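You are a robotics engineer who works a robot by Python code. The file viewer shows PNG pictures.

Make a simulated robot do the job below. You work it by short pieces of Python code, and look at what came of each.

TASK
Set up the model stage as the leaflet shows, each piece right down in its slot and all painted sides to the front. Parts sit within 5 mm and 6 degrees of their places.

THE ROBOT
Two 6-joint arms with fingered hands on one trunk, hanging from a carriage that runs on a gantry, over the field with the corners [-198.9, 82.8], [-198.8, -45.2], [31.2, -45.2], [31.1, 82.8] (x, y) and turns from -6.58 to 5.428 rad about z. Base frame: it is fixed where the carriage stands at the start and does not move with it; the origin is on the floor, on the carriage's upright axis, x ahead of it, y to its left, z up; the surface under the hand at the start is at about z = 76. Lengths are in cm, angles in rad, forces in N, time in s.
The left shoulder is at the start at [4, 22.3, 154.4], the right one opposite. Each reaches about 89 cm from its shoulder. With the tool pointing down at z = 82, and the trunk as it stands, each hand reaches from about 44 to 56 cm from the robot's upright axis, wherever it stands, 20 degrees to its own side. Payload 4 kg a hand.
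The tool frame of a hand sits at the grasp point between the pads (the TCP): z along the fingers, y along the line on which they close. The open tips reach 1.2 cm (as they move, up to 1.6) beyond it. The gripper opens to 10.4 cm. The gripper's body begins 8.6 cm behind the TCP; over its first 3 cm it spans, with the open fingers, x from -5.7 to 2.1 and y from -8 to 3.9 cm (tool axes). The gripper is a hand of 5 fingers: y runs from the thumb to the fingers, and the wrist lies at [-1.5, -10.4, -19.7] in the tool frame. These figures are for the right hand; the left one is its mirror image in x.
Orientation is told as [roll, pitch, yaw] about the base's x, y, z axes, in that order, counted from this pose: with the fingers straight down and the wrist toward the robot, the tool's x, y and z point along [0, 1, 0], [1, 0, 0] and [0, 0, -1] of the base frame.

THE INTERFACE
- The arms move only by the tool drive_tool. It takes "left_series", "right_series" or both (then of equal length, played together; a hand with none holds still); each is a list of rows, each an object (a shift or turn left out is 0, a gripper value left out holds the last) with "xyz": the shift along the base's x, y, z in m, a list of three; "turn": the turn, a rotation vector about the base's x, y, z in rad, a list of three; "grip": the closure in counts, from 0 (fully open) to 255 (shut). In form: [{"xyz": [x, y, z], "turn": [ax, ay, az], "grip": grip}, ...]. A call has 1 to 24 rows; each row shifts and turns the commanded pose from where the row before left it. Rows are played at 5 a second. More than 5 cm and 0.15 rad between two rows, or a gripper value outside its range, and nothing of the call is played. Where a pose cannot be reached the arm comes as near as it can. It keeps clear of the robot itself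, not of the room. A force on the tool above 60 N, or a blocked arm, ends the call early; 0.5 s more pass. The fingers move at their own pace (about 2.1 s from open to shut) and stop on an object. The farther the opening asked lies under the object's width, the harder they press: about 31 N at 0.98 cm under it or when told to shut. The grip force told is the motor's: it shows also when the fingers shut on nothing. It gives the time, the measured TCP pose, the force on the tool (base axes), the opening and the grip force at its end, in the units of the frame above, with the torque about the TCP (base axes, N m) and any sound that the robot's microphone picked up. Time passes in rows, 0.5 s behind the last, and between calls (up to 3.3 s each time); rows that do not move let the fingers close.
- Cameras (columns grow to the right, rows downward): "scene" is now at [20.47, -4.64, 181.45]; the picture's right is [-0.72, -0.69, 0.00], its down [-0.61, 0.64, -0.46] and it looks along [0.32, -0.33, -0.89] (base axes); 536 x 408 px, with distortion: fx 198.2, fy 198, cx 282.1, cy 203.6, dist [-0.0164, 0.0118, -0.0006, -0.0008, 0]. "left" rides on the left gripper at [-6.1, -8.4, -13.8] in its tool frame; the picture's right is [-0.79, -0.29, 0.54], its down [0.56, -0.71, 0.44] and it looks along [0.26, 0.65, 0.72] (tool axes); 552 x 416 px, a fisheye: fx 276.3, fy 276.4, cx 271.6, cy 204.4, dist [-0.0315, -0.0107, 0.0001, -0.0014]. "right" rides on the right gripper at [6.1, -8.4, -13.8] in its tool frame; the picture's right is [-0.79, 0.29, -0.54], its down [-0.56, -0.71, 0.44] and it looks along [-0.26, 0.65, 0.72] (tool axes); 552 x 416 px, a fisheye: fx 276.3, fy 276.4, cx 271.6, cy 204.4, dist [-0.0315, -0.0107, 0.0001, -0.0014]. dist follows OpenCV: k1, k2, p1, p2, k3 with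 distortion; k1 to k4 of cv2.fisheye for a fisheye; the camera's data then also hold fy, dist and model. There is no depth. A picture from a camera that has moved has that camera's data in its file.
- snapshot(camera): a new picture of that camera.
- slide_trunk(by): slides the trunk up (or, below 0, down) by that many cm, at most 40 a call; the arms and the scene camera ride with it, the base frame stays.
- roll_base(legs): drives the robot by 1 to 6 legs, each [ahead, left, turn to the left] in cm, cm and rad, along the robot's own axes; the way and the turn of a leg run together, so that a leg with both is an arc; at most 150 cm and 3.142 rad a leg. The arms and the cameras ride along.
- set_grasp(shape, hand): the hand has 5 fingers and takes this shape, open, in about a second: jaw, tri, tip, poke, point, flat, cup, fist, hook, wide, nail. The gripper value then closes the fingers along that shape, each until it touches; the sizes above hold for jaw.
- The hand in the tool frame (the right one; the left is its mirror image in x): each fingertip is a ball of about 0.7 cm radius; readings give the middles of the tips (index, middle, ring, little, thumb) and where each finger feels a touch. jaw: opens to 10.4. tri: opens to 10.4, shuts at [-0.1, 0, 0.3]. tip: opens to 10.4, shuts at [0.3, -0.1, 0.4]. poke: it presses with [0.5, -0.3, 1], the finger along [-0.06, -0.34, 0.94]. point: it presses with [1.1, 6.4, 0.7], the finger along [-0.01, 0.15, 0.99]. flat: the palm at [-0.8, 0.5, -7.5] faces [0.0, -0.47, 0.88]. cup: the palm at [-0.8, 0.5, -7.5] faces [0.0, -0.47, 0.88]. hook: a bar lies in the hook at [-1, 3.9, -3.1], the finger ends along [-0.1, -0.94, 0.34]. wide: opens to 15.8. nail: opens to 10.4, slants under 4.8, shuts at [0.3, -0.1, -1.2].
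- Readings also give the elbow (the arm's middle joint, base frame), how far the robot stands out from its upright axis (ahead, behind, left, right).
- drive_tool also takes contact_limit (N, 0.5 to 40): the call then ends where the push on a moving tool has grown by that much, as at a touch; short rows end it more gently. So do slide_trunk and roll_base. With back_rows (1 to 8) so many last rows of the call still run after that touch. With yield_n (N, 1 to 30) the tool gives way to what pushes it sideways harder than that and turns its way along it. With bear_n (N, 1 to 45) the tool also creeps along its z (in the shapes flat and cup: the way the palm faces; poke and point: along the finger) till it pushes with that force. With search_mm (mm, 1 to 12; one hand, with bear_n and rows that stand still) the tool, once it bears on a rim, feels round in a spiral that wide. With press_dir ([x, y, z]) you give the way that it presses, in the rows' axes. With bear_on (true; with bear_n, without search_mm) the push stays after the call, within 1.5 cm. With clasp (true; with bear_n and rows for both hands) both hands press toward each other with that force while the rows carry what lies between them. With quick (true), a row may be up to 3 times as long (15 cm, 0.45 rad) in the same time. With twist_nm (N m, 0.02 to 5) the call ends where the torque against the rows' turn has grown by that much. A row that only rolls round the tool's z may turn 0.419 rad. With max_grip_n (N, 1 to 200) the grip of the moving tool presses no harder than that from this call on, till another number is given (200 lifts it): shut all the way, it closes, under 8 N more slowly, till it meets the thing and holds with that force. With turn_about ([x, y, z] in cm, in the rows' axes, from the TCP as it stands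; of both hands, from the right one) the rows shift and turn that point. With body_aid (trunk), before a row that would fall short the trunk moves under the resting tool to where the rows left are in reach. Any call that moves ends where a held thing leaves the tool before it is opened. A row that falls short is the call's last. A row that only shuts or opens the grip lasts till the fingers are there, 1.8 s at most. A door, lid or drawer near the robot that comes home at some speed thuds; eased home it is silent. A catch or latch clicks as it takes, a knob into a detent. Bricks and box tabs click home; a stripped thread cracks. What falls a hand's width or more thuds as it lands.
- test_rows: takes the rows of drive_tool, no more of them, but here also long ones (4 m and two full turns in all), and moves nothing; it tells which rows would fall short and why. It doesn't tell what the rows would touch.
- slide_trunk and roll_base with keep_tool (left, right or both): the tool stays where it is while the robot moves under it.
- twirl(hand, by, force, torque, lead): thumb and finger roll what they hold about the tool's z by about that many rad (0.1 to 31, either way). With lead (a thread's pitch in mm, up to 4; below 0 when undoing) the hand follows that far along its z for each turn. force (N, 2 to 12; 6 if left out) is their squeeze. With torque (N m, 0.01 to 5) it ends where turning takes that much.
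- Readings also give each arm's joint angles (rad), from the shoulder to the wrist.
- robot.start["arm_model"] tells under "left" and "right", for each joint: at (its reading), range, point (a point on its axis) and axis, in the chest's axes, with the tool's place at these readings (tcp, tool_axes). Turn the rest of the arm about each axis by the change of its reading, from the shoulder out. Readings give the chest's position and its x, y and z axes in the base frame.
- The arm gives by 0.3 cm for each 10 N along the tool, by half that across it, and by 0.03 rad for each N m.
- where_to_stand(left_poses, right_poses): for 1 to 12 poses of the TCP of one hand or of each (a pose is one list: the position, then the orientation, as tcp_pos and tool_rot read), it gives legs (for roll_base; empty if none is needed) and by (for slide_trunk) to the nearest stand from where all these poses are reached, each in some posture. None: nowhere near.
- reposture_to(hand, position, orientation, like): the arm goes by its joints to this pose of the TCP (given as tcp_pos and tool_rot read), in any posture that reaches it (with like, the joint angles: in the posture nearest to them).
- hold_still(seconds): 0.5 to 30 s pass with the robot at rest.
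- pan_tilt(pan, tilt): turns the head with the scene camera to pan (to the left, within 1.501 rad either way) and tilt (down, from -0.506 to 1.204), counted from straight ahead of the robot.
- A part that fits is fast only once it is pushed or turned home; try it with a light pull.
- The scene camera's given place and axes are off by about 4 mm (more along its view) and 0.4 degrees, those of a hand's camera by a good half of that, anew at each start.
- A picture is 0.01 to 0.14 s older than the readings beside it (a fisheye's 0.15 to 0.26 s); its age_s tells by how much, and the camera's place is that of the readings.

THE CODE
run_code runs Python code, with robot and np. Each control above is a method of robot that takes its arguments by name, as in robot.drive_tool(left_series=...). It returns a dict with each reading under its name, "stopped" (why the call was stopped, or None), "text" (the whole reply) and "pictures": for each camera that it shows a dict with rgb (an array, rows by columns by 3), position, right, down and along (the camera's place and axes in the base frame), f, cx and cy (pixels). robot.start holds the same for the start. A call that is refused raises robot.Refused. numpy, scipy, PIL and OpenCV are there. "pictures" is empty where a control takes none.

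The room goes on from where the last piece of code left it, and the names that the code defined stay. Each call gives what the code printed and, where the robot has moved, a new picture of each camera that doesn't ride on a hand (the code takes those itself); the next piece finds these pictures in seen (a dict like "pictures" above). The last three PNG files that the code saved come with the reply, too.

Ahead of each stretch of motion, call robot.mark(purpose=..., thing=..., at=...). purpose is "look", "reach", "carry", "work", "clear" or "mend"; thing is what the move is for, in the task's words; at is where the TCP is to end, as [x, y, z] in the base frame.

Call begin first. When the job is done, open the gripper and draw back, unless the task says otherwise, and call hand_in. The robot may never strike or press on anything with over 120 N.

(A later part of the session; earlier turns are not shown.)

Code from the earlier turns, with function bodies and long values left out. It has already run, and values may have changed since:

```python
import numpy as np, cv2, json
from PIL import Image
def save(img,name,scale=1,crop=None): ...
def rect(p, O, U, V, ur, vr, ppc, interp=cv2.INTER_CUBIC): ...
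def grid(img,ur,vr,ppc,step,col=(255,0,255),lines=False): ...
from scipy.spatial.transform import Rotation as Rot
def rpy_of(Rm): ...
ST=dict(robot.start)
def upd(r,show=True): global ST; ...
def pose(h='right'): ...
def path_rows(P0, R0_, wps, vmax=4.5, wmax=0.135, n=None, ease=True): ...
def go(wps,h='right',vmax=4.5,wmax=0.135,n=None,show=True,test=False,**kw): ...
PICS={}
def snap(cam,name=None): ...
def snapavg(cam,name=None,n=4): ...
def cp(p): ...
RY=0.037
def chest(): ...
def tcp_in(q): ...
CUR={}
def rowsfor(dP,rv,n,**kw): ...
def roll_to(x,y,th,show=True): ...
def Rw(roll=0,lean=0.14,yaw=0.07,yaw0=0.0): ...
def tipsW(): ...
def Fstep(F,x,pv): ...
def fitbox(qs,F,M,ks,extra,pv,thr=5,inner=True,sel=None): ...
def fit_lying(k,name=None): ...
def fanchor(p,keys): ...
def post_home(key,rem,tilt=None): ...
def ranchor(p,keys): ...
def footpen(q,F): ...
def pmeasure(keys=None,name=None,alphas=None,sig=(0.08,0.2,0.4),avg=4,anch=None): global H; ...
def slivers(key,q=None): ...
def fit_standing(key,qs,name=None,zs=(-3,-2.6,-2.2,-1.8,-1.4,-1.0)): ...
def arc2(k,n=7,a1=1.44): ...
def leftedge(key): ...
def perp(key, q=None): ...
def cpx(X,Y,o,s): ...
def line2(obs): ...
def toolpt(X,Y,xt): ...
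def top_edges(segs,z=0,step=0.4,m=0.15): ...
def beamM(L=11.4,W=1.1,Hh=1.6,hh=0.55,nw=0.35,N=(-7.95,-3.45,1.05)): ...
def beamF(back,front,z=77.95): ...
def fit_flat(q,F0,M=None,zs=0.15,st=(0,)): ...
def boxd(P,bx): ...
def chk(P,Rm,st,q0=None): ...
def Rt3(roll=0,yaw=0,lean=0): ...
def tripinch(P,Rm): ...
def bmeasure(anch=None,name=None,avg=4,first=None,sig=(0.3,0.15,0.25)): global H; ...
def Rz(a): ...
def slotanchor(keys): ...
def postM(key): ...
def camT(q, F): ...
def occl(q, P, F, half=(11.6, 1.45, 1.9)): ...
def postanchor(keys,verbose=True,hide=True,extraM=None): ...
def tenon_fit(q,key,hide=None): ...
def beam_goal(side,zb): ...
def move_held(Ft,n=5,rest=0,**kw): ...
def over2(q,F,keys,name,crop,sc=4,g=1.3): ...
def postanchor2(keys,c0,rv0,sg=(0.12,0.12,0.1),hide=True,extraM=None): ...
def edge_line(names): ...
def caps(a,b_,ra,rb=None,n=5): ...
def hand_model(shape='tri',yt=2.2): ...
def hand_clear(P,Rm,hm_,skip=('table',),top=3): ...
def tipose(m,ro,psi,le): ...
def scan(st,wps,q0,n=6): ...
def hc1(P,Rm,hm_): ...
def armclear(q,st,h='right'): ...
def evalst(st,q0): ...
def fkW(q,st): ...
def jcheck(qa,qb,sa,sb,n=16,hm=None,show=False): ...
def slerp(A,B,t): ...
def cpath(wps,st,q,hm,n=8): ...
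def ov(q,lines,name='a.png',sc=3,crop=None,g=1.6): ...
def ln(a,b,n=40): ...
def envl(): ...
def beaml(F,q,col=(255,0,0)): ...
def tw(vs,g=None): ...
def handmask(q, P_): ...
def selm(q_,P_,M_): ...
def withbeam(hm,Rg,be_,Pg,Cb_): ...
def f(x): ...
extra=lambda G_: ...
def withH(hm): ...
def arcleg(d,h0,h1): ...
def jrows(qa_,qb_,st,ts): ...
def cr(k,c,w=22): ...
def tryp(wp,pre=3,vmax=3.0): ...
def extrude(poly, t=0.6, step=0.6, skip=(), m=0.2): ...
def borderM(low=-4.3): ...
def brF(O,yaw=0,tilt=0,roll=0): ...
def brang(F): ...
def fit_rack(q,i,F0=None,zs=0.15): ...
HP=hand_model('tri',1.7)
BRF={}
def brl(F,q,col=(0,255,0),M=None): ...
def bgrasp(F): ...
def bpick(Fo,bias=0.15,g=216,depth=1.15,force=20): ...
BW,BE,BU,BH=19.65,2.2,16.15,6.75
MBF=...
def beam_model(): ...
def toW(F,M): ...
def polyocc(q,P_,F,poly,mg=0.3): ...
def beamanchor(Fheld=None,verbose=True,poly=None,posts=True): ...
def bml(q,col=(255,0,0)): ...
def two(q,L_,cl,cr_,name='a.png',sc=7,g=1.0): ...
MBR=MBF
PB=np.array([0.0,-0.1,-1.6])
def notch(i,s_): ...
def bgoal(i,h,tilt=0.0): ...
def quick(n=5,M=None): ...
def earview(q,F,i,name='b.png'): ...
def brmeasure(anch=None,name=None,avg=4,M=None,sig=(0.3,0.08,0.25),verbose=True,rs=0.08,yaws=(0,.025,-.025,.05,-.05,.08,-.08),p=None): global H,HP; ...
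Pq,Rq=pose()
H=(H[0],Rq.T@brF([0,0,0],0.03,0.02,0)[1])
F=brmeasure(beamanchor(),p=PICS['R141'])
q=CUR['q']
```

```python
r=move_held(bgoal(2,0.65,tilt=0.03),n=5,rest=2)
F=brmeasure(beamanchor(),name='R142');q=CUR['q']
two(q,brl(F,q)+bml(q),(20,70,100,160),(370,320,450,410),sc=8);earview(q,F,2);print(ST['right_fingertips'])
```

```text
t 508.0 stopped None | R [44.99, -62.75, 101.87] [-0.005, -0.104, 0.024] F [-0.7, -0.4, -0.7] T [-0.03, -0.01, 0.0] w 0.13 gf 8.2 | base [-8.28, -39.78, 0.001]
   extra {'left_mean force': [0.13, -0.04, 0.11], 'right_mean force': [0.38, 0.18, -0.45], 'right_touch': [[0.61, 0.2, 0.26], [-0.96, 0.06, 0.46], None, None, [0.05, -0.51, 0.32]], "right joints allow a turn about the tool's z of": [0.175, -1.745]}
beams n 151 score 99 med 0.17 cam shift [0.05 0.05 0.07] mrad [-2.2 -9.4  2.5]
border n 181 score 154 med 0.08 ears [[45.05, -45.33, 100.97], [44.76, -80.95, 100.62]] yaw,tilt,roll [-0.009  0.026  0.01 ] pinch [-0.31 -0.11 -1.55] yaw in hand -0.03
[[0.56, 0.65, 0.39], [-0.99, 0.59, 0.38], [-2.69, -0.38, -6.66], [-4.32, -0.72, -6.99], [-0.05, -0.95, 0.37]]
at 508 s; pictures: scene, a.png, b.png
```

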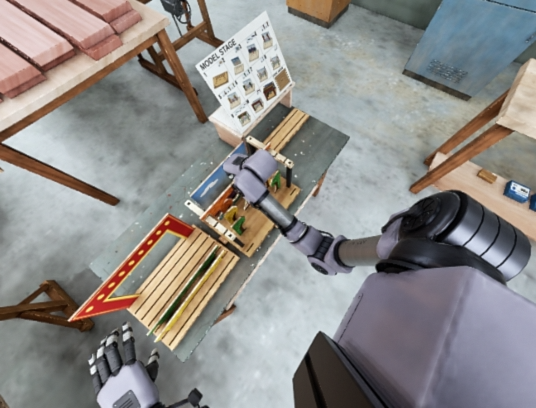

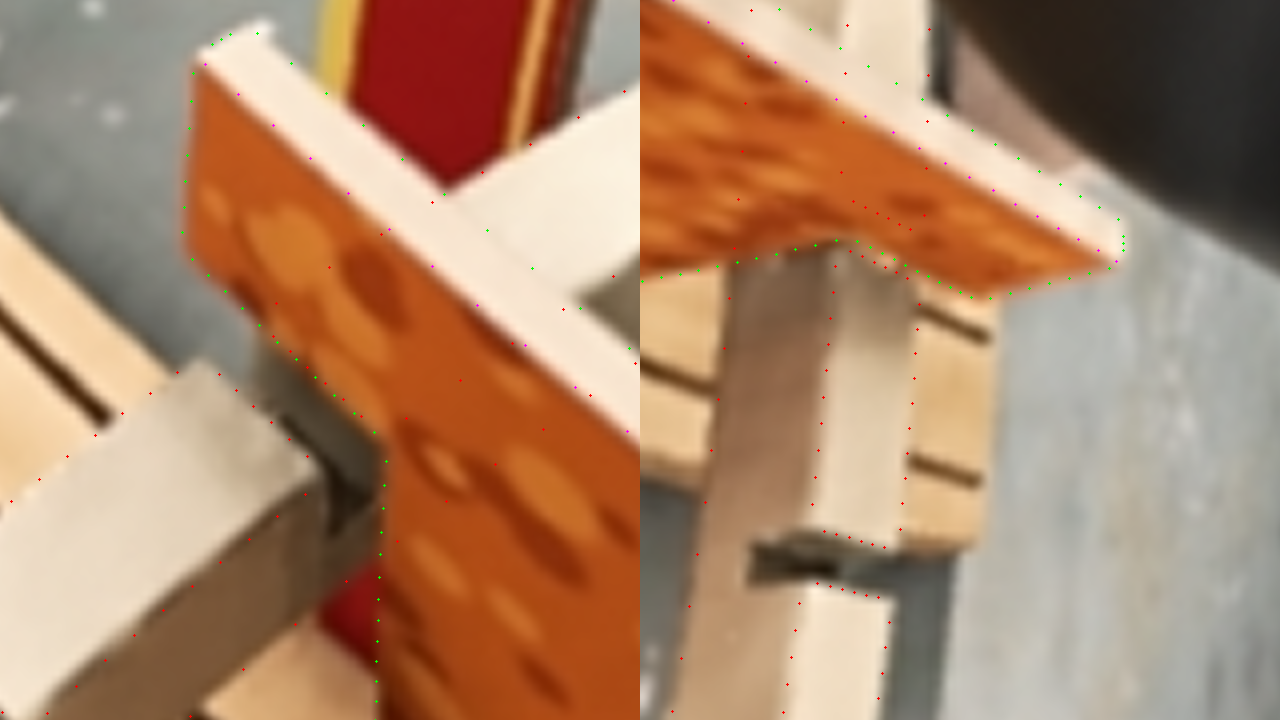

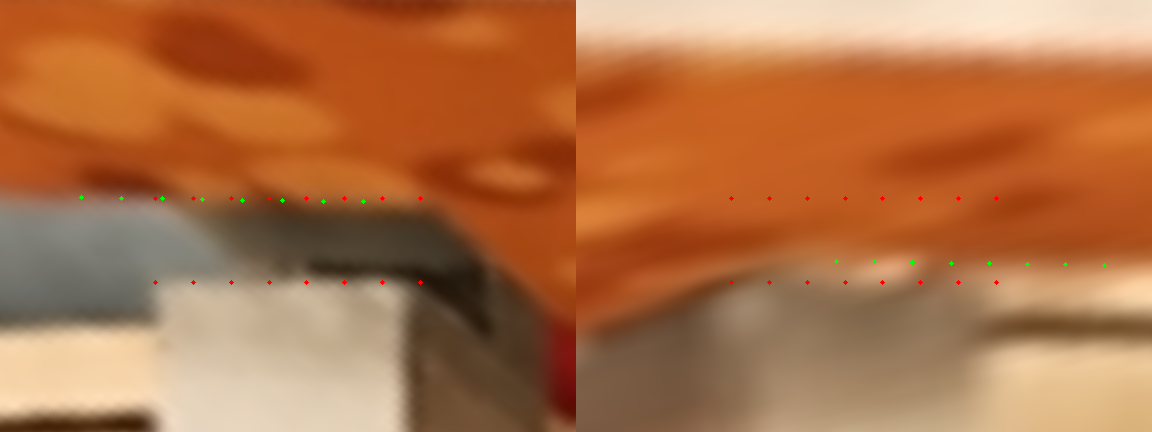

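```python
def earmove(dL,dR,n=2):
    # dL,dR: (dx,dz) of the left and right ear ; returns rows
    dL,dR=np.array(dL,float),np.array(dR,float);c=(dL+dR)/2;yaw=(dR[0]-dL[0])/35.6;roll=(dL[1]-dR[1])/35.6
    rv=np.array([roll,0,yaw]);F=CUR['F'];E=F[0]+F[1]@np.array([0,0,-BE]);dP=np.array([c[0],0,c[1]])+np.cross(rv,CUR['P']-E)
    return rowsfor(dP,rv,n)
rows=earmove((-0.38,-0.25),(0.04,-0.25),3)+[{}]+earmove((0.23,-0.35),(0.23,-0.35),3)
rows[0]['xyz'][1]+=0.001
r=upd(robot.drive_tool(right_series=rows))
F=brmeasure(beamanchor(),name='R143');q=CUR['q']
two(q,[],(20,70,100,160),(370,320,450,410),sc=8);earview(q,F,2)
```

```text
t 509.7 stopped None | R [45.14, -62.73, 101.25] [-0.015, -0.11, 0.037] F [-0.4, -0.7, -0.4] T [-0.02, 0.03, -0.03] w 0.13 gf 7.9 | base [-8.28, -39.78, 0.001]
   extra {'right_touch': [[0.58, 0.15, 0.24], [-0.98, 0.07, 0.47], None, None, [0.04, -0.44, 0.24]], "right joints allow a turn about the tool's z of": [0.175, -1.745]}
beams n 149 score 87 med 0.23 cam shift [0.04 0.03 0.18] mrad [ -3.1 -10.3   1.1]
border n 183 score 156 med 0.08 ears [[44.82, -45.21, 100.53], [44.91, -80.83, 100.26]] yaw,tilt,roll [0.002 0.031 0.008] pinch [-0.21  0.07 -1.69] yaw in hand -0.033
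at 510 s; pictures: scene, a.png, b.png
```

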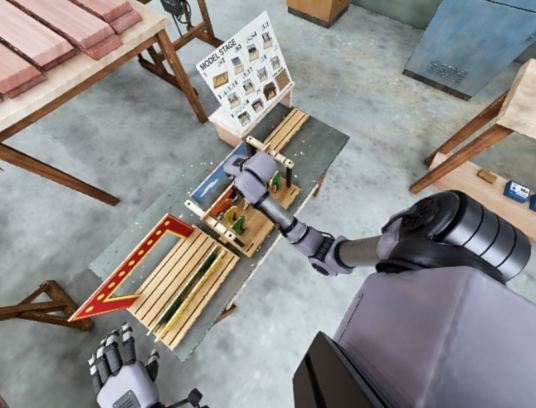

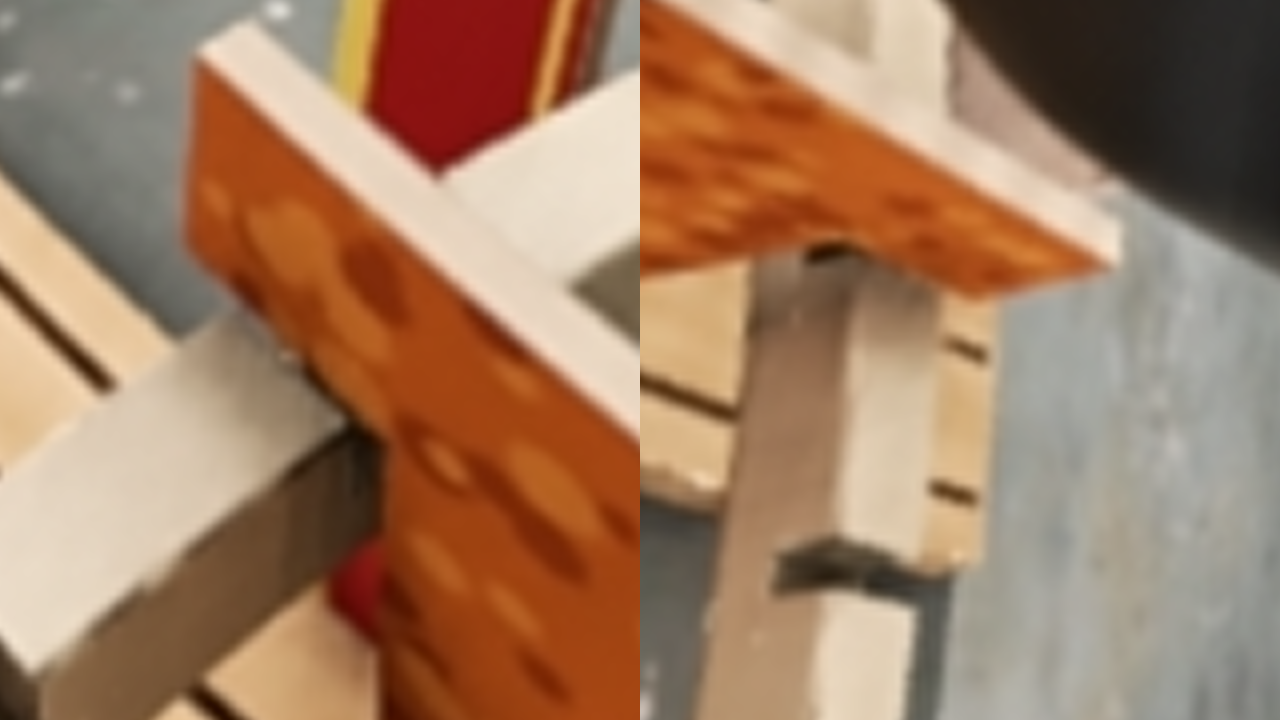

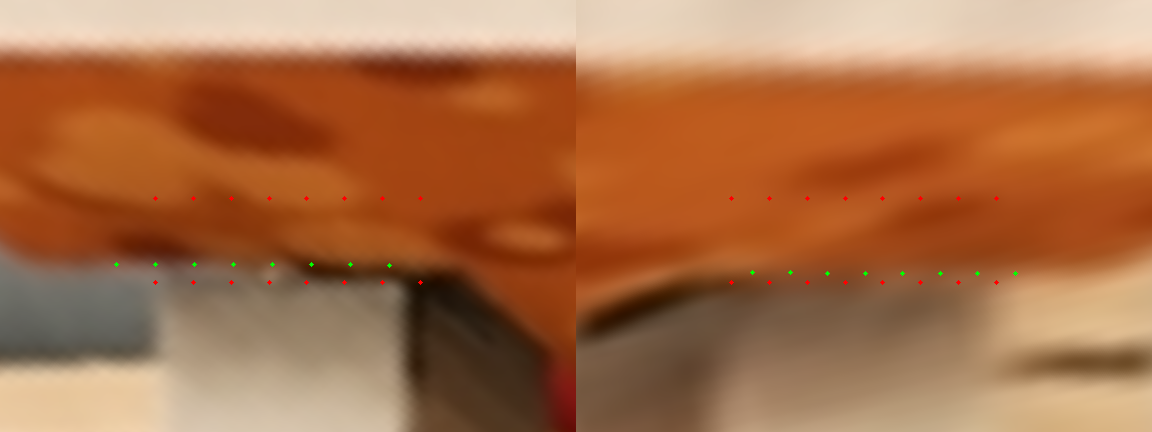

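```python
rows=earmove((0.19,-0.5),(0.08,-0.35),4)
r=upd(robot.drive_tool(right_series=rows,contact_limit=3))
F=brmeasure(beamanchor(),name='R144');q=CUR['q']
two(q,[],(20,70,100,160),(370,320,450,410),sc=8,g=1.4);earview(q,F,2)
```

```text
t 510.9 stopped None | R [45.37, -62.69, 100.67] [-0.015, -0.11, 0.037] F [-0.8, 0.1, 0.0] T [-0.02, 0.01, 0.01] w 0.13 gf 7.6 | base [-8.28, -39.78, 0.001]
   extra {'right_touch': [[0.57, 0.12, 0.28], [-1.05, 0.12, 0.3], None, None, [-0.06, -0.48, 0.29]], "right joints allow a turn about the tool's z of": [0.175, -1.745]}
beams n 143 score 88 med 0.18 cam shift [0.03 0.03 0.06] mrad [ -3.4 -12.1   0.8]
border n 184 score 148 med 0.07 ears [[45.0, -45.25, 99.87], [45.07, -80.88, 99.67]] yaw,tilt,roll [0.001 0.026 0.005] pinch [-0.3   0.09 -1.78] yaw in hand -0.034
at 511 s; pictures: scene, a.png, b.png
```

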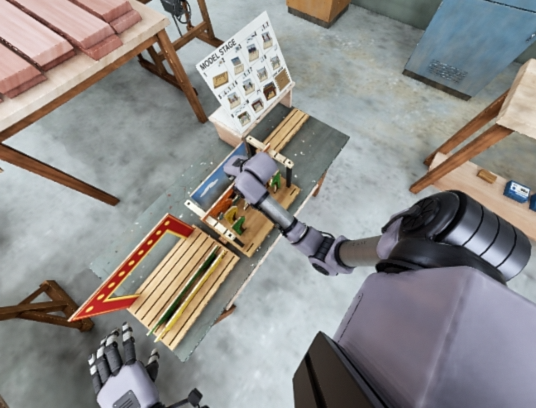

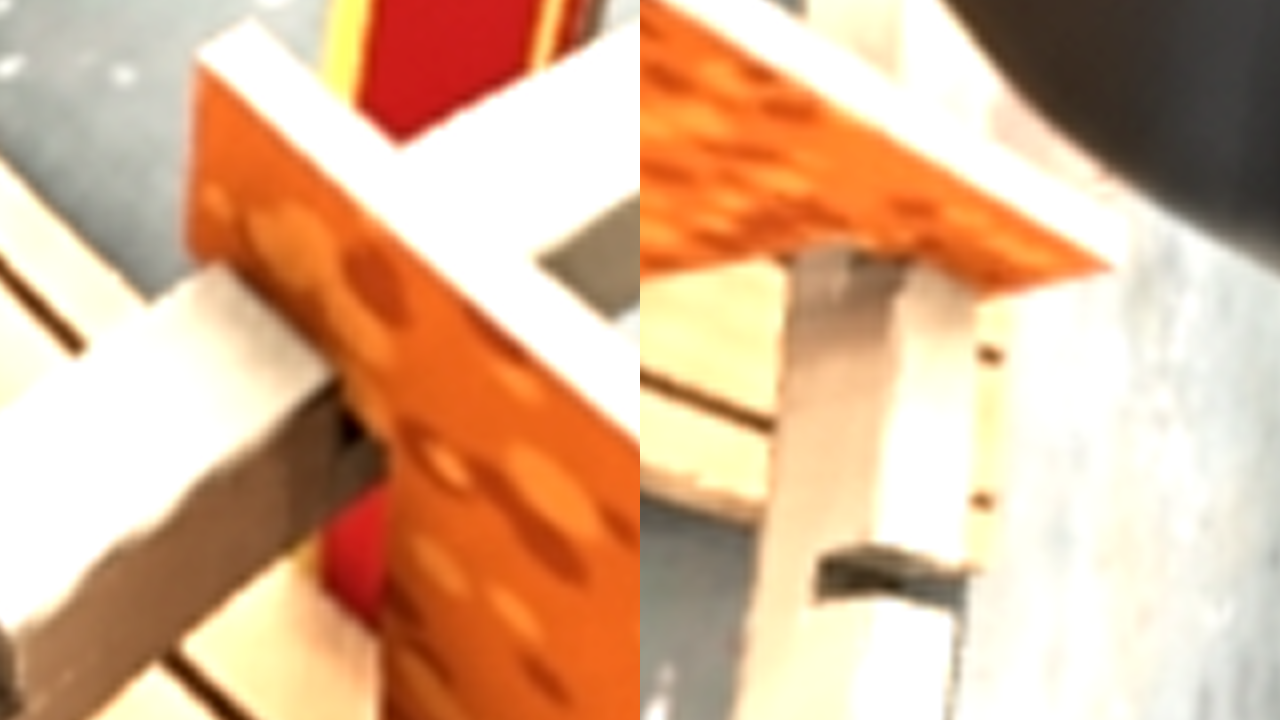

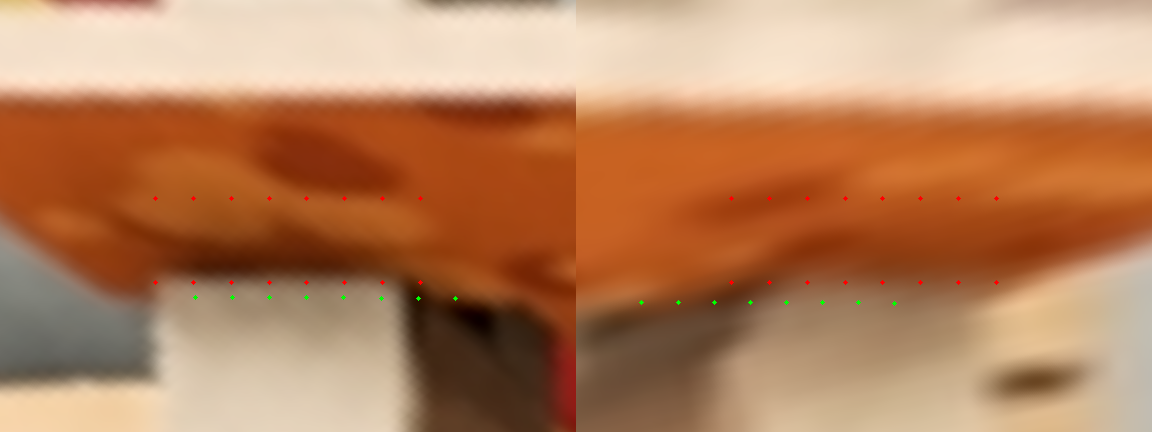

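```python
rows=earmove((-0.04,-0.45),(-0.1,-0.25),2)+rowsfor([0,0,-0.45],[0,0,0],3)
rows[0]['xyz'][1]+=0.0005
r=upd(robot.drive_tool(right_series=rows,contact_limit=2.5))
F=brmeasure(beamanchor(),name='R145');q=CUR['q']
two(q,[],(20,70,100,160),(370,320,450,410),sc=8,g=1.4)
```

```text
t 512.6 stopped stopped in row 5 (right hand): the force on the tool changed by as much as was asked; the commanded pose now lies on the row's line, as far along as the tool got | R [45.29, -62.69, 100.17] [-0.015, -0.11, 0.037] F [-0.2, 0.0, 1.0] T [0.0, 0.03, 0.03] w 0.18 gf 8.3 | base [-8.28, -39.78, 0.001]
   extra {'right_touch': [[0.55, 0.18, 0.3], [-0.94, 0.18, 0.29], None, None, [0.05, -0.51, 0.26]], "right joints allow a turn about the tool's z of": [0.175, -1.745], 'stopped in row 5 (right hand)': "the force on the tool changed by as much as was asked; the commanded pose now lies on the row's line, as far along as the tool got"}
beams n 140 score 85 med 0.22 cam shift [ 0.05 -0.15  0.11] mrad [ -6.  -12.9   0.6]
border n 180 score 145 med 0.08 ears [[44.94, -45.19, 99.36], [45.09, -80.82, 99.13]] yaw,tilt,roll [0.004 0.009 0.006] pinch [-0.1   0.04 -1.72] yaw in hand -0.032
at 513 s; pictures: scene, a.png
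```

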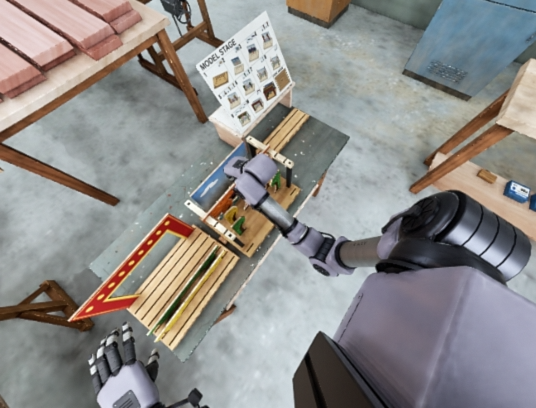

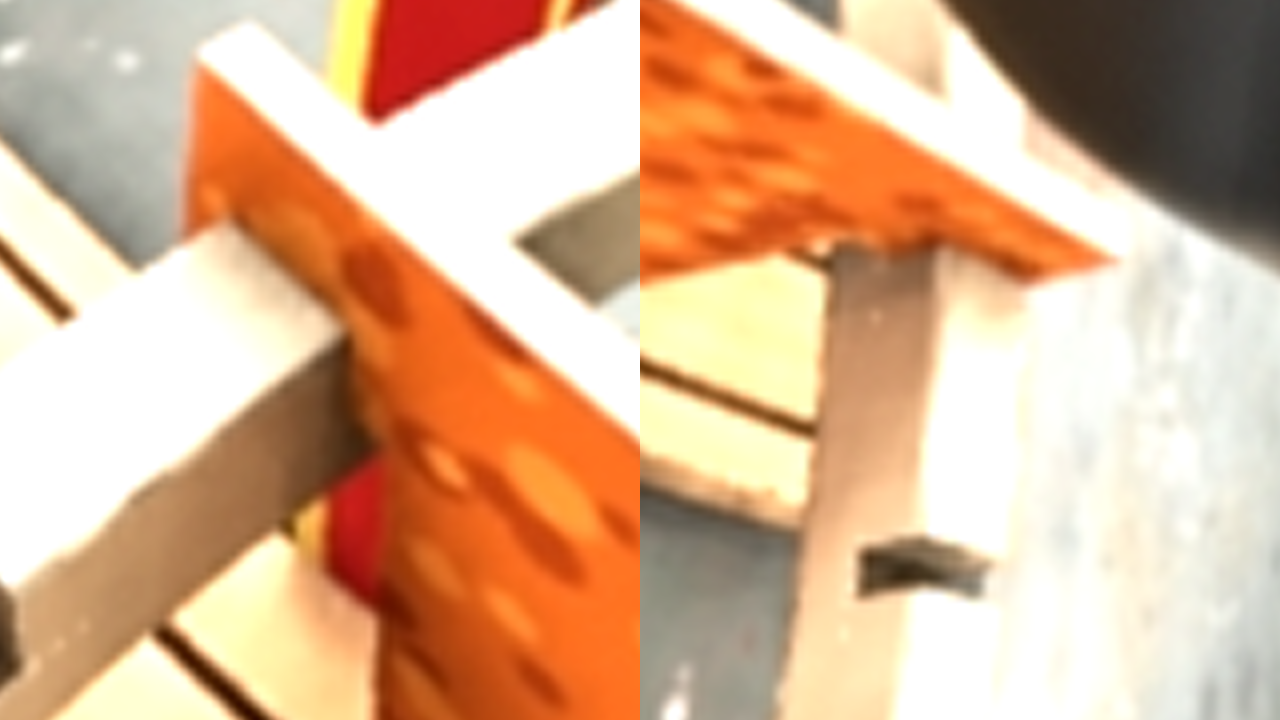

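```python
HUNG=[bgoal(2,-0.8)];Rb=Rw(0,0.12,0.035,RY)
P,Rm=pose();c_,h=chest();Pa=np.array([40.7,P[1],105.3])
robot.mark(purpose='clear',thing='orange border',at=Pa.tolist())
rows=[{'xyz':[0,0,0.0006],'grip':212},{},{}]+path_rows(P,Rm,[(P+[0,0,3.2],Rm),(Pa,Rb)],vmax=2.6)
r=upd(robot.drive_tool(right_series=rows))
p=snapavg('right','R146');save(p['rgb'],'a.png',2)
if not r['stopped']:
    robot.mark(purpose='reach',thing='green border',at=[40.7,-19.4,82.2])
    r=roll_to(c_[0],c_[1]+43.2,h)
    p=snapavg('right','R147');q=cp(p);q['raw']=p;HP=hand_model('tri',1.7);MBR=borderM()
    o=fit_rack(q,2,BRF[2]);Fo=o[0];print(o[1:4],Fo[0].round(2),brang(Fo).round(3));ov(q,brl(Fo,q),name='b.png',sc=2,g=1.0)
```

```text
t 515.6 stopped None | R [40.58, -62.67, 105.36] [-0.002, -0.119, 0.066] F [-0.1, 0.2, -0.7] T [-0.01, -0.02, -0.01] w 1.75 gf 0.0 | base [-8.28, -39.78, 0.001]
   extra {"right joints allow a turn about the tool's z of": [0.0, -1.571]}
t 518.5 stopped None | R [40.51, -20.13, 105.25] [-0.003, -0.117, 0.06] F [0.2, -0.1, 0.7] T [-0.02, -0.01, -0.01] w 1.75 gf 0.1 | base [-8.6, 2.88, 0.001]
(np.float64(155.62982928779033), np.float64(0.0900521743872783), 179) [ 40.83 -19.4   83.28] [ 0.04   0.021 -0.   ]
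at 518 s; pictures: scene, a.png, b.png
```

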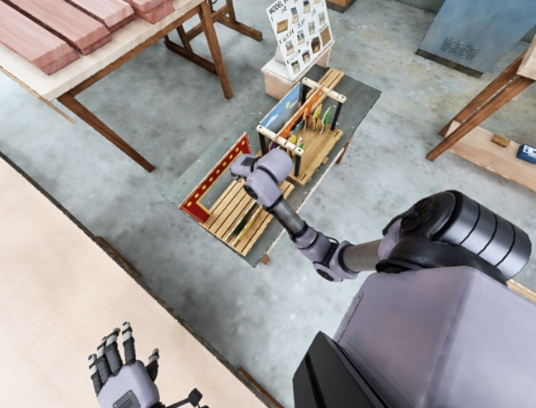

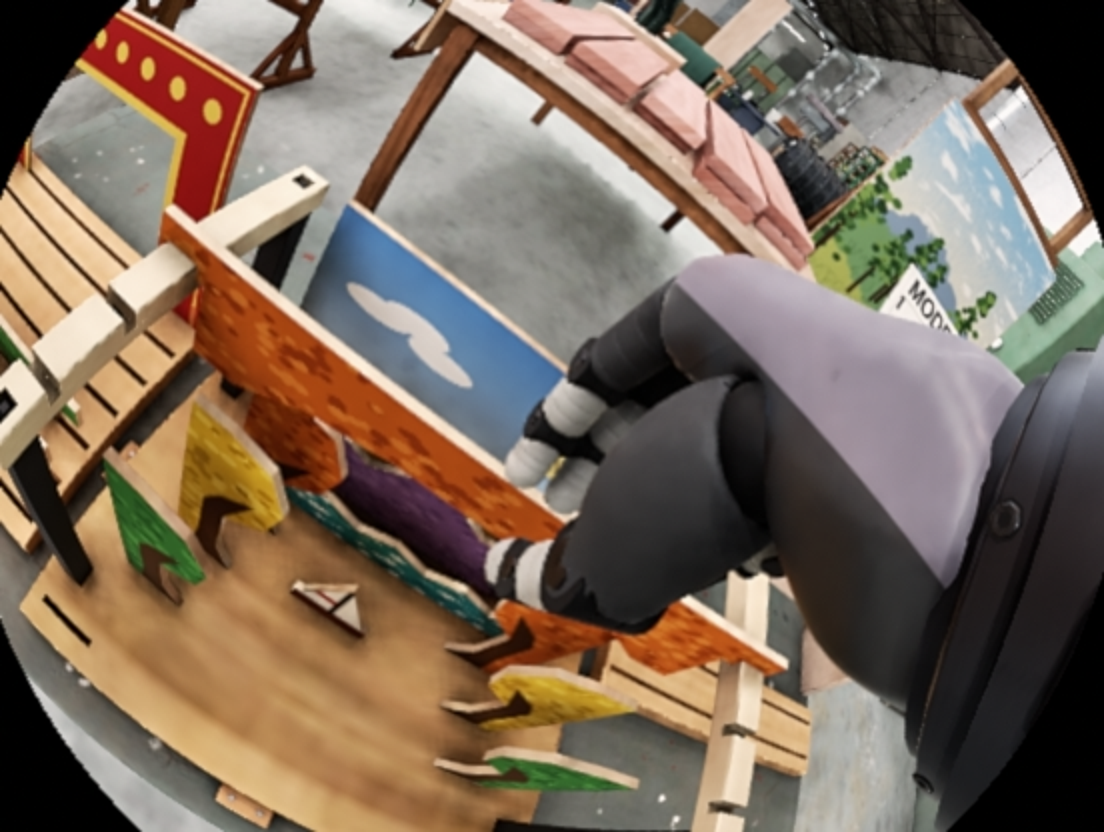

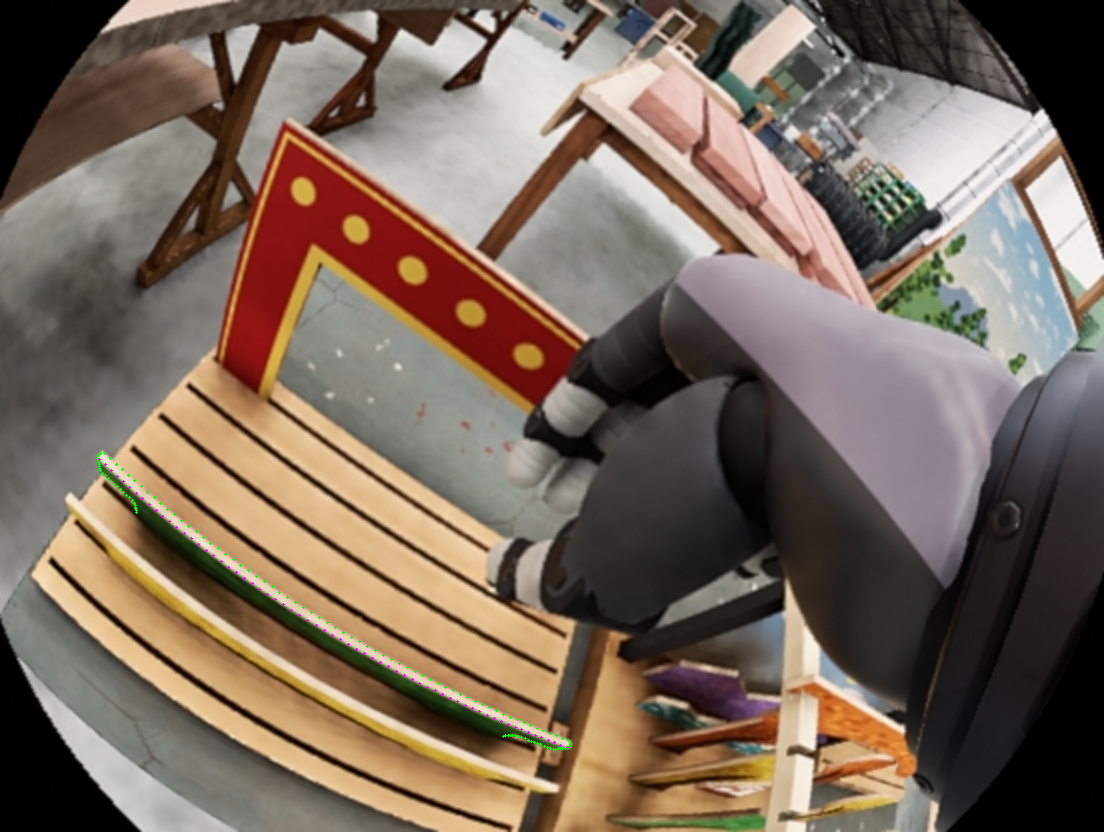

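```python
G=bgrasp(Fo);r=go([(G+[0,0,3.6],Rb,216)],vmax=4.5)
p=snapavg('right','R148');q=cp(p);q['raw']=p;HP=hand_model('tri',1.5);o=fit_rack(q,2,Fo,zs=0.25);Fo=o[0];print(o[1:4],Fo[0].round(2),brang(Fo).round(3),((tipsW()[[0,1,4]]-Fo[0])@Fo[1]).round(2))
if o[1]>80 and abs(Fo[0][0]-40.75)<0.4:
    r=bpick(Fo,force=8,depth=1.2)
p=snapavg('right','R149');q=cp(p);q['raw']=p;ov(q,brl(Fo,q),sc=2,g=1.0)
```

```text
t 520.1 stopped None | R [40.68, -19.18, 85.6] [0.003, -0.119, 0.07] F [0.5, 0.0, -0.8] T [0.01, -0.01, -0.01] w 1.62 gf 0.1 | base [-8.6, 2.92, 0.001]
   extra {"right joints allow a turn about the tool's z of": [0.349, -2.967]}
(np.float64(126.98067353528032), np.float64(0.08151203182611971), 143) [ 40.71 -19.79  83.28] [ 0.04  -0.004  0.001] [[-1.37  1.45  2.08]
 [ 0.3   1.51  2.05]
 [-0.56 -1.52  1.81]]
t 522.0 stopped None | R [40.9, -19.82, 81.99] [0.004, -0.12, 0.07] F [-0.3, -0.2, -0.3] T [0.0, 0.0, -0.01] w 1.62 gf 0.0 | base [-8.6, 2.92, 0.001]
   extra {"right joints allow a turn about the tool's z of": [0.524, -2.967]}
[[-0.72  1.66 -1.52]
 [ 0.96  1.72 -1.55]
 [ 0.09 -1.31 -1.8 ]]
t 524.1 stopped None | R [40.77, -19.68, 82.19] [0.004, -0.12, 0.07] F [0.6, -0.6, 1.0] T [-0.06, 0.02, 0.0] w 0.15 gf 8.2 | base [-8.6, 2.92, 0.001]
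   extra {'left_mean force': [-0.32, -0.04, 0.23], 'right_mean force': [-0.63, 0.33, -0.07], 'right_touch': [[0.56, 0.22, 0.32], [-0.97, 0.27, 0.27], None, None, [-0.15, -0.33, 0.48]], "right joints allow a turn about the tool's z of": [0.524, -2.967]}
[[-0.74  0.73 -1.39]
 [ 0.9   0.84 -1.46]
 [-0.12 -0.78 -1.47]]
at 524 s; pictures: scene, a.png
```

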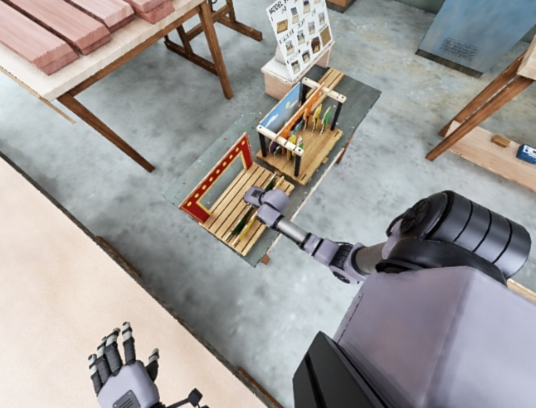

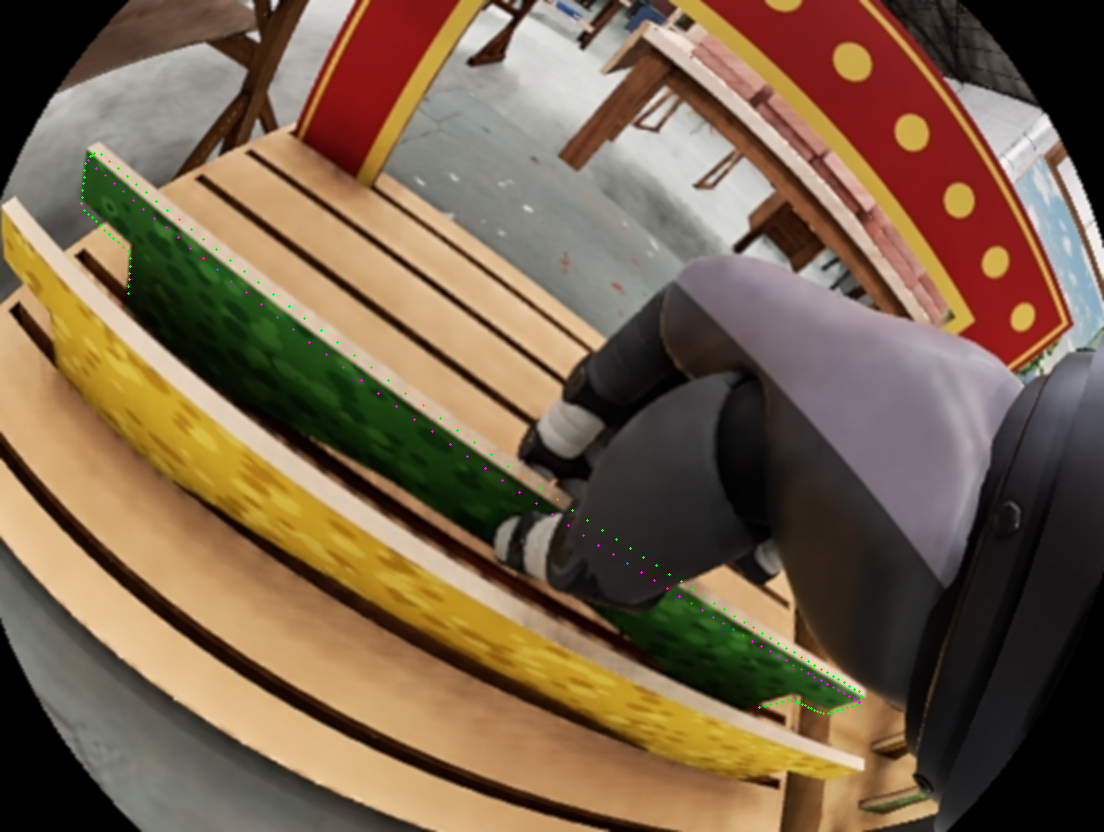

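```python
P,Rm=pose();H=(Rm.T@(Fo[0]-P),Rm.T@Fo[1]);PB=np.array([0.0,-0.0,-1.6]);MBR=MBF
robot.mark(purpose='carry',thing='green border',at=[36.0,-63.0,100.3])
r=go([(P+[0,0,2.4],Rm)],n=3,contact_limit=8)
if not r['stopped']:
    Rc=Rz(-RY)@Rm;rows=path_rows(*pose(),[(P+[0,0,10],slerp(Rm,Rc,0.4)),(np.r_[36.2,P[1],107.9],Rc)],vmax=4.5)
    t=robot.test_rows(right_series=rows)['text'];print(t[:60])
    if t.startswith('every'):
        r=upd(robot.drive_tool(right_series=rows))
        F=brmeasure(name='R150');c_,h=chest()
        e=F[0]+np.array([[-16,0,-BH],[16,0,-BH]])@F[1].T;print('lowest',e[:,2])
        if e[:,2].min()>101.3:
            r=roll_to(c_[0]+35.96-F[0][0],c_[1]-63.0-F[0][1],h)
            F=brmeasure(beamanchor(),name='R151');q=CUR['q'];ov(q,brl(F,q)+bml(q),sc=2,g=1.0)
```

```text
t 525.6 stopped None | R [40.63, -19.82, 84.47] [0.004, -0.12, 0.07] F [-0.3, 0.2, -0.3] T [-0.02, 0.0, 0.0] w 0.15 gf 8.0 | base [-8.6, 2.92, 0.001]
   extra {'right_touch': [[0.61, 0.34, 0.31], [-1.02, 0.22, 0.44], None, None, [-0.11, -0.44, 0.42]], "right joints allow a turn about the tool's z of": [0.524, -2.967]}
right hand would fall short: row 6, 7 (row 6: the arm would
at 526 s; pictures: scene
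```

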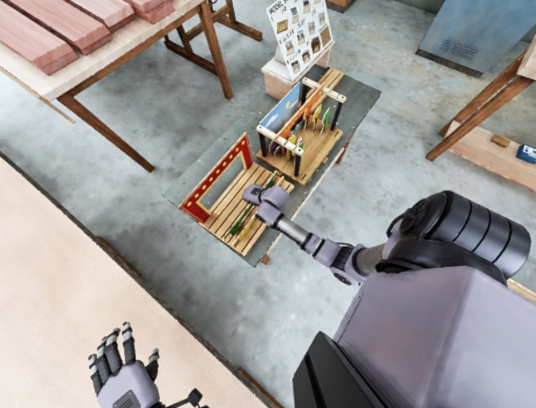

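```python
print(t[:250])
rows=path_rows(*pose(),[(np.r_[41.2,P[1]-0.4,107.8],Rc)],vmax=4.5)
t=robot.test_rows(right_series=rows)['text'];print(t[:200])
if t.startswith('every'):
    r=upd(robot.drive_tool(right_series=rows))
    F=brmeasure(name='R150');c_,h=chest()
    e=F[0]+np.array([[-16,0,-BH],[16,0,-BH]])@F[1].T;print('lowest',e[:,2])
    if e[:,2].min()>101.3:
        r=roll_to(c_[0]+35.96-F[0][0],c_[1]-63.0-F[0][1],h)
        F=brmeasure(beamanchor(),name='R151');q=CUR['q'];ov(q,brl(F,q)+bml(q),sc=2,g=1.0)
```

```text
right hand would fall short: row 6, 7 (row 6: the arm would meet the robot's body; short by 2.0 cm and 0.0 rad; the last pose is in reach with the trunk moved by 5.0 cm; with body_aid the robot looks for a place from which the rows are in reach)
righ
every row is in reach
right fingertips at the last pose, as now bent (base frame): [[42.0, -19.4, 107.5], [42.1, -21.0, 107.5], [40.1, -22.8, 114.3], [39.9, -24.4, 114.7], [40.5, -20.1, 107.4]]
t 527.4 stopped None | R [41.17, -19.94, 107.92] [0.0, -0.12, 0.044] F [0.1, -0.8, 0.0] T [0.02, -0.02, -0.02] w 0.12 gf 7.7 | base [-8.6, 2.92, 0.001]
   extra {'right_touch': [[0.56, 0.29, 0.26], [-1.04, 0.22, 0.44], None, None, [-0.06, -0.4, 0.36]], "right joints allow a turn about the tool's z of": [0.0, -1.571]}
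border n 188 score 151 med 0.1 ears [[41.02, -2.06, 107.74], [41.18, -37.64, 106.38]] yaw,tilt,roll [0.004 0.012 0.038] pinch [ 0.16  0.01 -1.69] yaw in hand -0.04
lowest [103.124 101.898]
t 530.2 stopped None | R [36.09, -62.53, 107.88] [0.0, -0.12, 0.037] F [0.1, -0.4, -1.0] T [0.01, -0.01, 0.0] w 0.12 gf 7.7 | base [-13.4, -39.65, 0.004]
   extra {'right_touch': [[0.61, 0.29, 0.32], [-0.94, 0.15, 0.32], None, None, [-0.02, -0.37, 0.27]]}
beams n 176 score 98 med 0.26 cam shift [ 0.08 -0.06  0.04] mrad [ -7.4 -11.6   0.9]
border n 186 score 148 med 0.1 ears [[37.3, -44.69, 107.53], [35.02, -80.2, 106.73]] yaw,tilt,roll [-0.065  0.031  0.023] pinch [ 0.17 -0.19 -1.88] yaw in hand -0.1
at 530 s; pictures: scene, a.png
```

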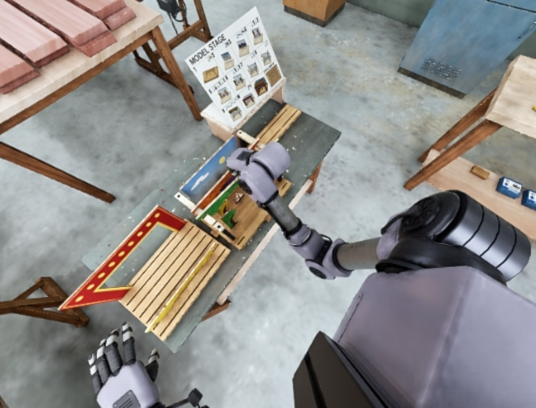

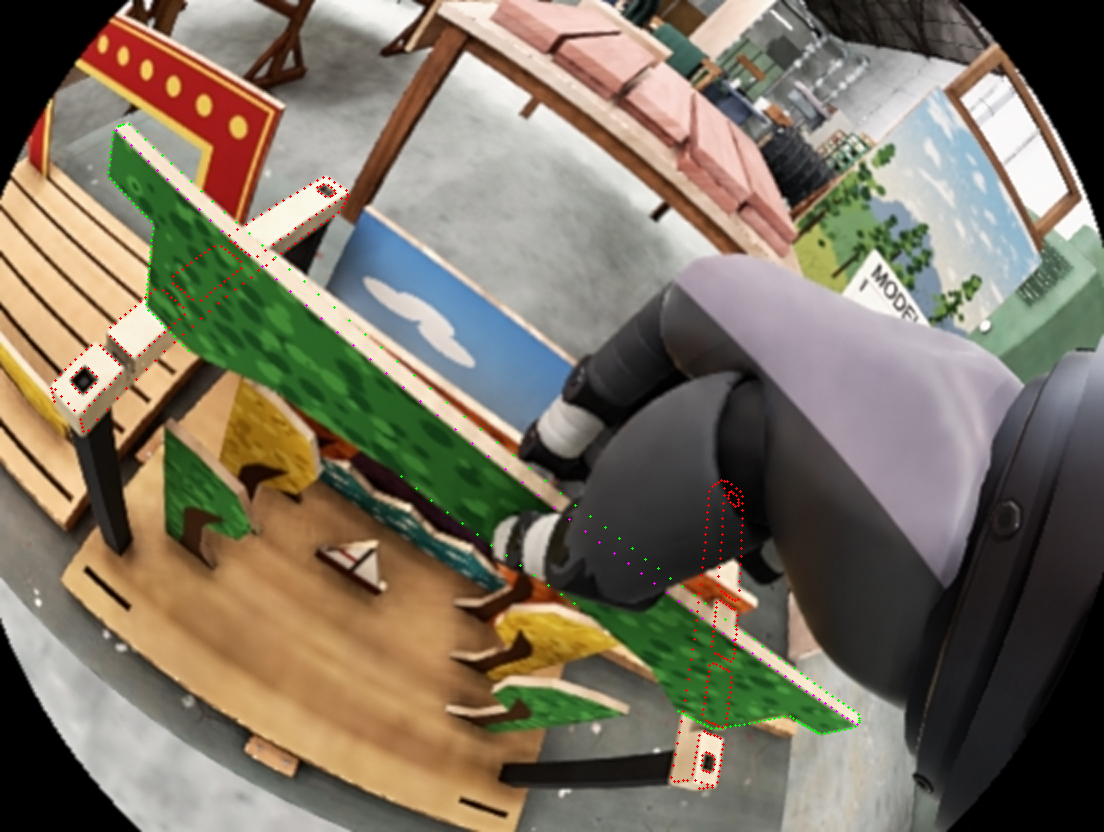

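```python
F=brmeasure(beamanchor(),name='R152');print(ST['right_fingertips'],PICS['R152'].get('age_s'))
```

```text
beams n 176 score 96 med 0.28 cam shift [ 0.07 -0.05  0.03] mrad [ -7.2 -11.    1. ]
border n 188 score 149 med 0.1 ears [[37.3, -44.68, 107.52], [35.02, -80.2, 106.74]] yaw,tilt,roll [-0.065  0.032  0.023] pinch [ 0.17 -0.19 -1.88] yaw in hand -0.1
[[0.54, 0.76, 0.33], [-1.06, 0.64, 0.34], [-2.77, -0.38, -6.51], [-4.33, -0.79, -7.02], [0.04, -0.89, 0.28]] 0.218
at 530 s; pictures: none, as the robot has not moved
```

```python
def held_to(Ft):
    F=CUR['F'];dR=Ft[1]@F[1].T;return Ft[0]+dR@(CUR['P']-F[0])-CUR['P'],Rot.from_matrix(dR).as_rotvec()
def bdown(i,h=0.7):
    F=CUR['F'];dP,rv=held_to(bgoal(i,h,tilt=0.6*brang(F)[1]))
    rows=rowsfor([dP[0],dP[1],-1.2],rv,3)+[{'xyz':[0,0,(dP[2]+1.2)*w/100]} for w in(0.12,0.19,0.22,0.22,0.16,0.09)]+[{}]
    t=robot.test_rows(right_series=rows)['text']
    if not t.startswith('every'): print(t[:200]);return
    return upd(robot.drive_tool(right_series=rows,contact_limit=3))
def look(i,name,g=1.2):
    F=brmeasure(beamanchor(),name=name);q=CUR['q'];two(q,bml(q),(20,60,100,150),(370,320,450,410),sc=8,g=g);earview(q,F,i);return F
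r=bdown(0);F=look(0,'R153')
```

```text
t 533.8 stopped None | R [35.95, -63.15, 101.6] [-0.019, -0.102, 0.1] F [0.0, 0.0, 0.1] T [0.02, -0.02, -0.02] w 0.12 gf 8.2 | base [-13.4, -39.7, 0.004]
   extra {'right_touch': [[0.64, 0.27, 0.34], [-1.05, 0.12, 0.33], None, None, [-0.06, -0.43, 0.33]], "right joints allow a turn about the tool's z of": [0.175, -1.571]}
beams n 191 score 103 med 0.24 cam shift [ 0.1  -0.01  0.04] mrad [-3.4 -7.7  1.1]
border n 187 score 142 med 0.09 ears [[35.55, -45.28, 100.86], [36.24, -80.88, 100.87]] yaw,tilt,roll [ 0.019  0.015 -0.   ] pinch [ 0.17 -0.   -1.83] yaw in hand -0.079
at 534 s; pictures: scene, a.png, b.png
```

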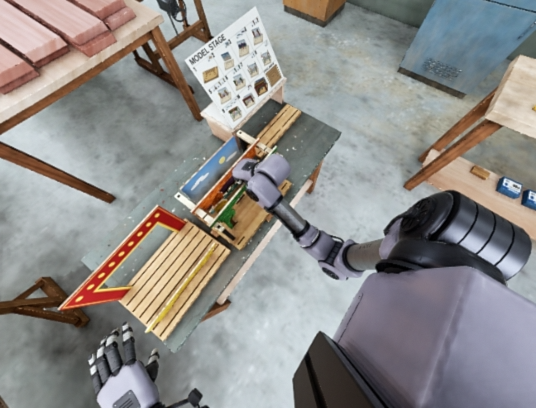

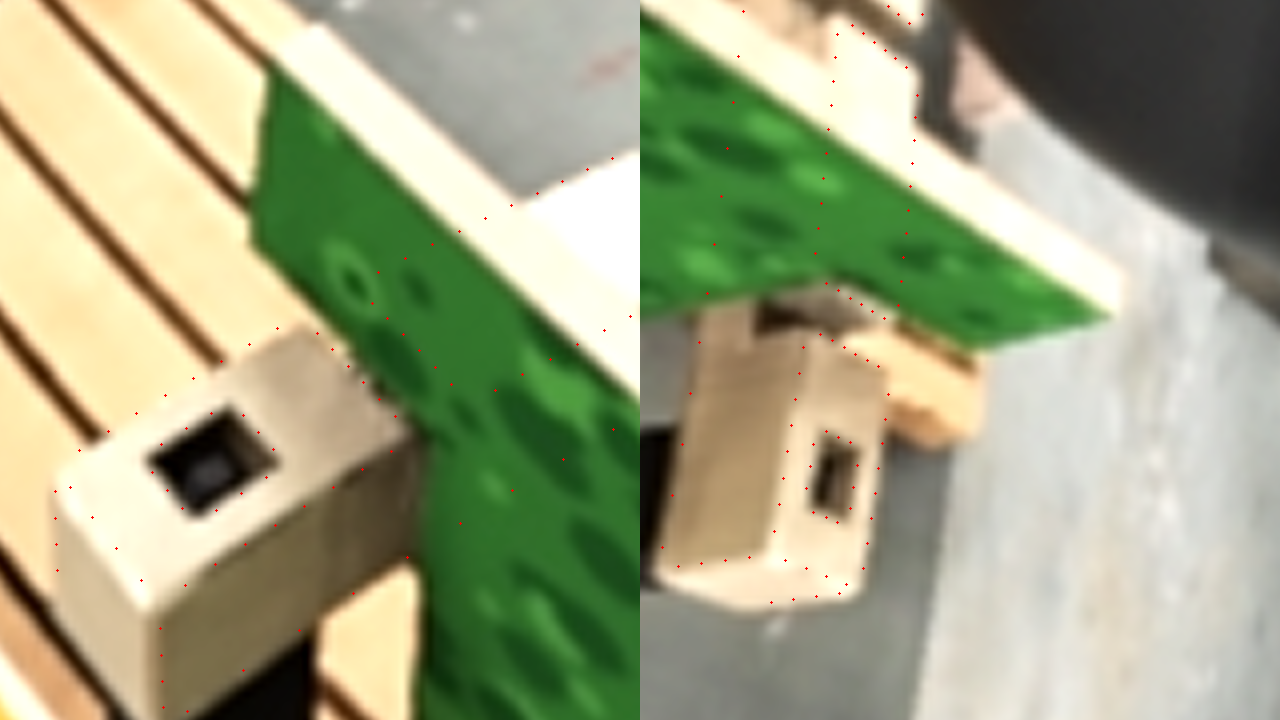

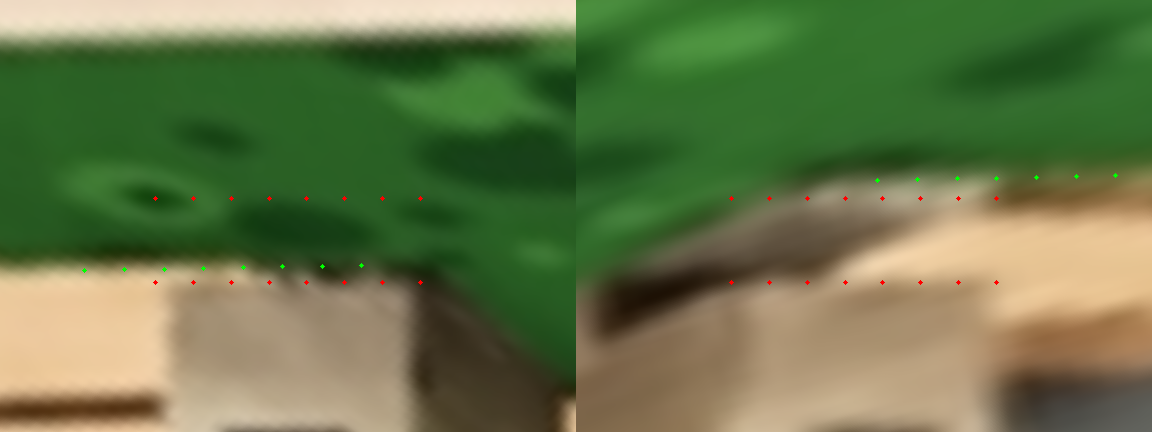

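```python
def gaps(i):
    q,F=CUR['q'],CUR['F'];C=q['position'];out=[]
    for s_,u in(('L',-17.8),('R',17.8)):
        c=notch(i,s_);e=F[0]+F[1]@np.array([u,-0.3,-BE]);k=(e[0]-C[0])/(C[2]-e[2]);h=e[2]-c[2]
        out.append((round(float(e[0]+k*h-(c[0]-0.35)),3),round(float(h),3),round(float(k),3)))
    return out
def onray(i,hL,hR,g=0.06,n=3,adj=(0,0)):
    (gL,h1,k1),(gR,h2,k2)=gaps(i)
    d=lambda g0,h0,k,h:(g-g0+k*(h0-max(h,-0.12)),h-h0)
    rows=earmove(d(gL+adj[0],h1,k1,hL),d(gR+adj[1],h2,k2,hR),n);rows[0]['xyz'][1]+=((notch(i,'L')[1]+notch(i,'R')[1])/2-(CUR['F'][0]+CUR['F'][1]@np.array([0,0,-BE]))[1])/100*0.7
    return rows
print(gaps(0));r=upd(robot.drive_tool(right_series=onray(0,0.3,0.3,n=4)+[{}]));F=look(0,'R154');print(gaps(0))
```

```text
[(0.116, 0.681, 0.712), (0.869, 0.696, 0.763)]
t 535.0 stopped None | R [35.8, -63.07, 101.21] [-0.017, -0.105, 0.084] F [-1.0, 0.1, -0.5] T [0.0, -0.02, 0.02] w 0.12 gf 8.6 | base [-13.4, -39.7, 0.004]
   extra {'right_touch': [[0.78, 0.26, 0.33], [-1.02, 0.25, 0.28], None, None, [-0.16, -0.47, 0.31]], "right joints allow a turn about the tool's z of": [0.175, -1.571]}
beams n 188 score 89 med 0.36 cam shift [ 0.1  -0.05  0.03] mrad [-1.4 -4.6  3.3]
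border n 186 score 139 med 0.11 ears [[35.67, -45.16, 100.5], [35.79, -80.75, 100.5]] yaw,tilt,roll [0.004 0.016 0.001] pinch [ 0.3   0.04 -1.83] yaw in hand -0.077
[(-0.02, 0.324, 0.728), (0.132, 0.322, 0.737)]
at 535 s; pictures: scene, a.png, b.png
```

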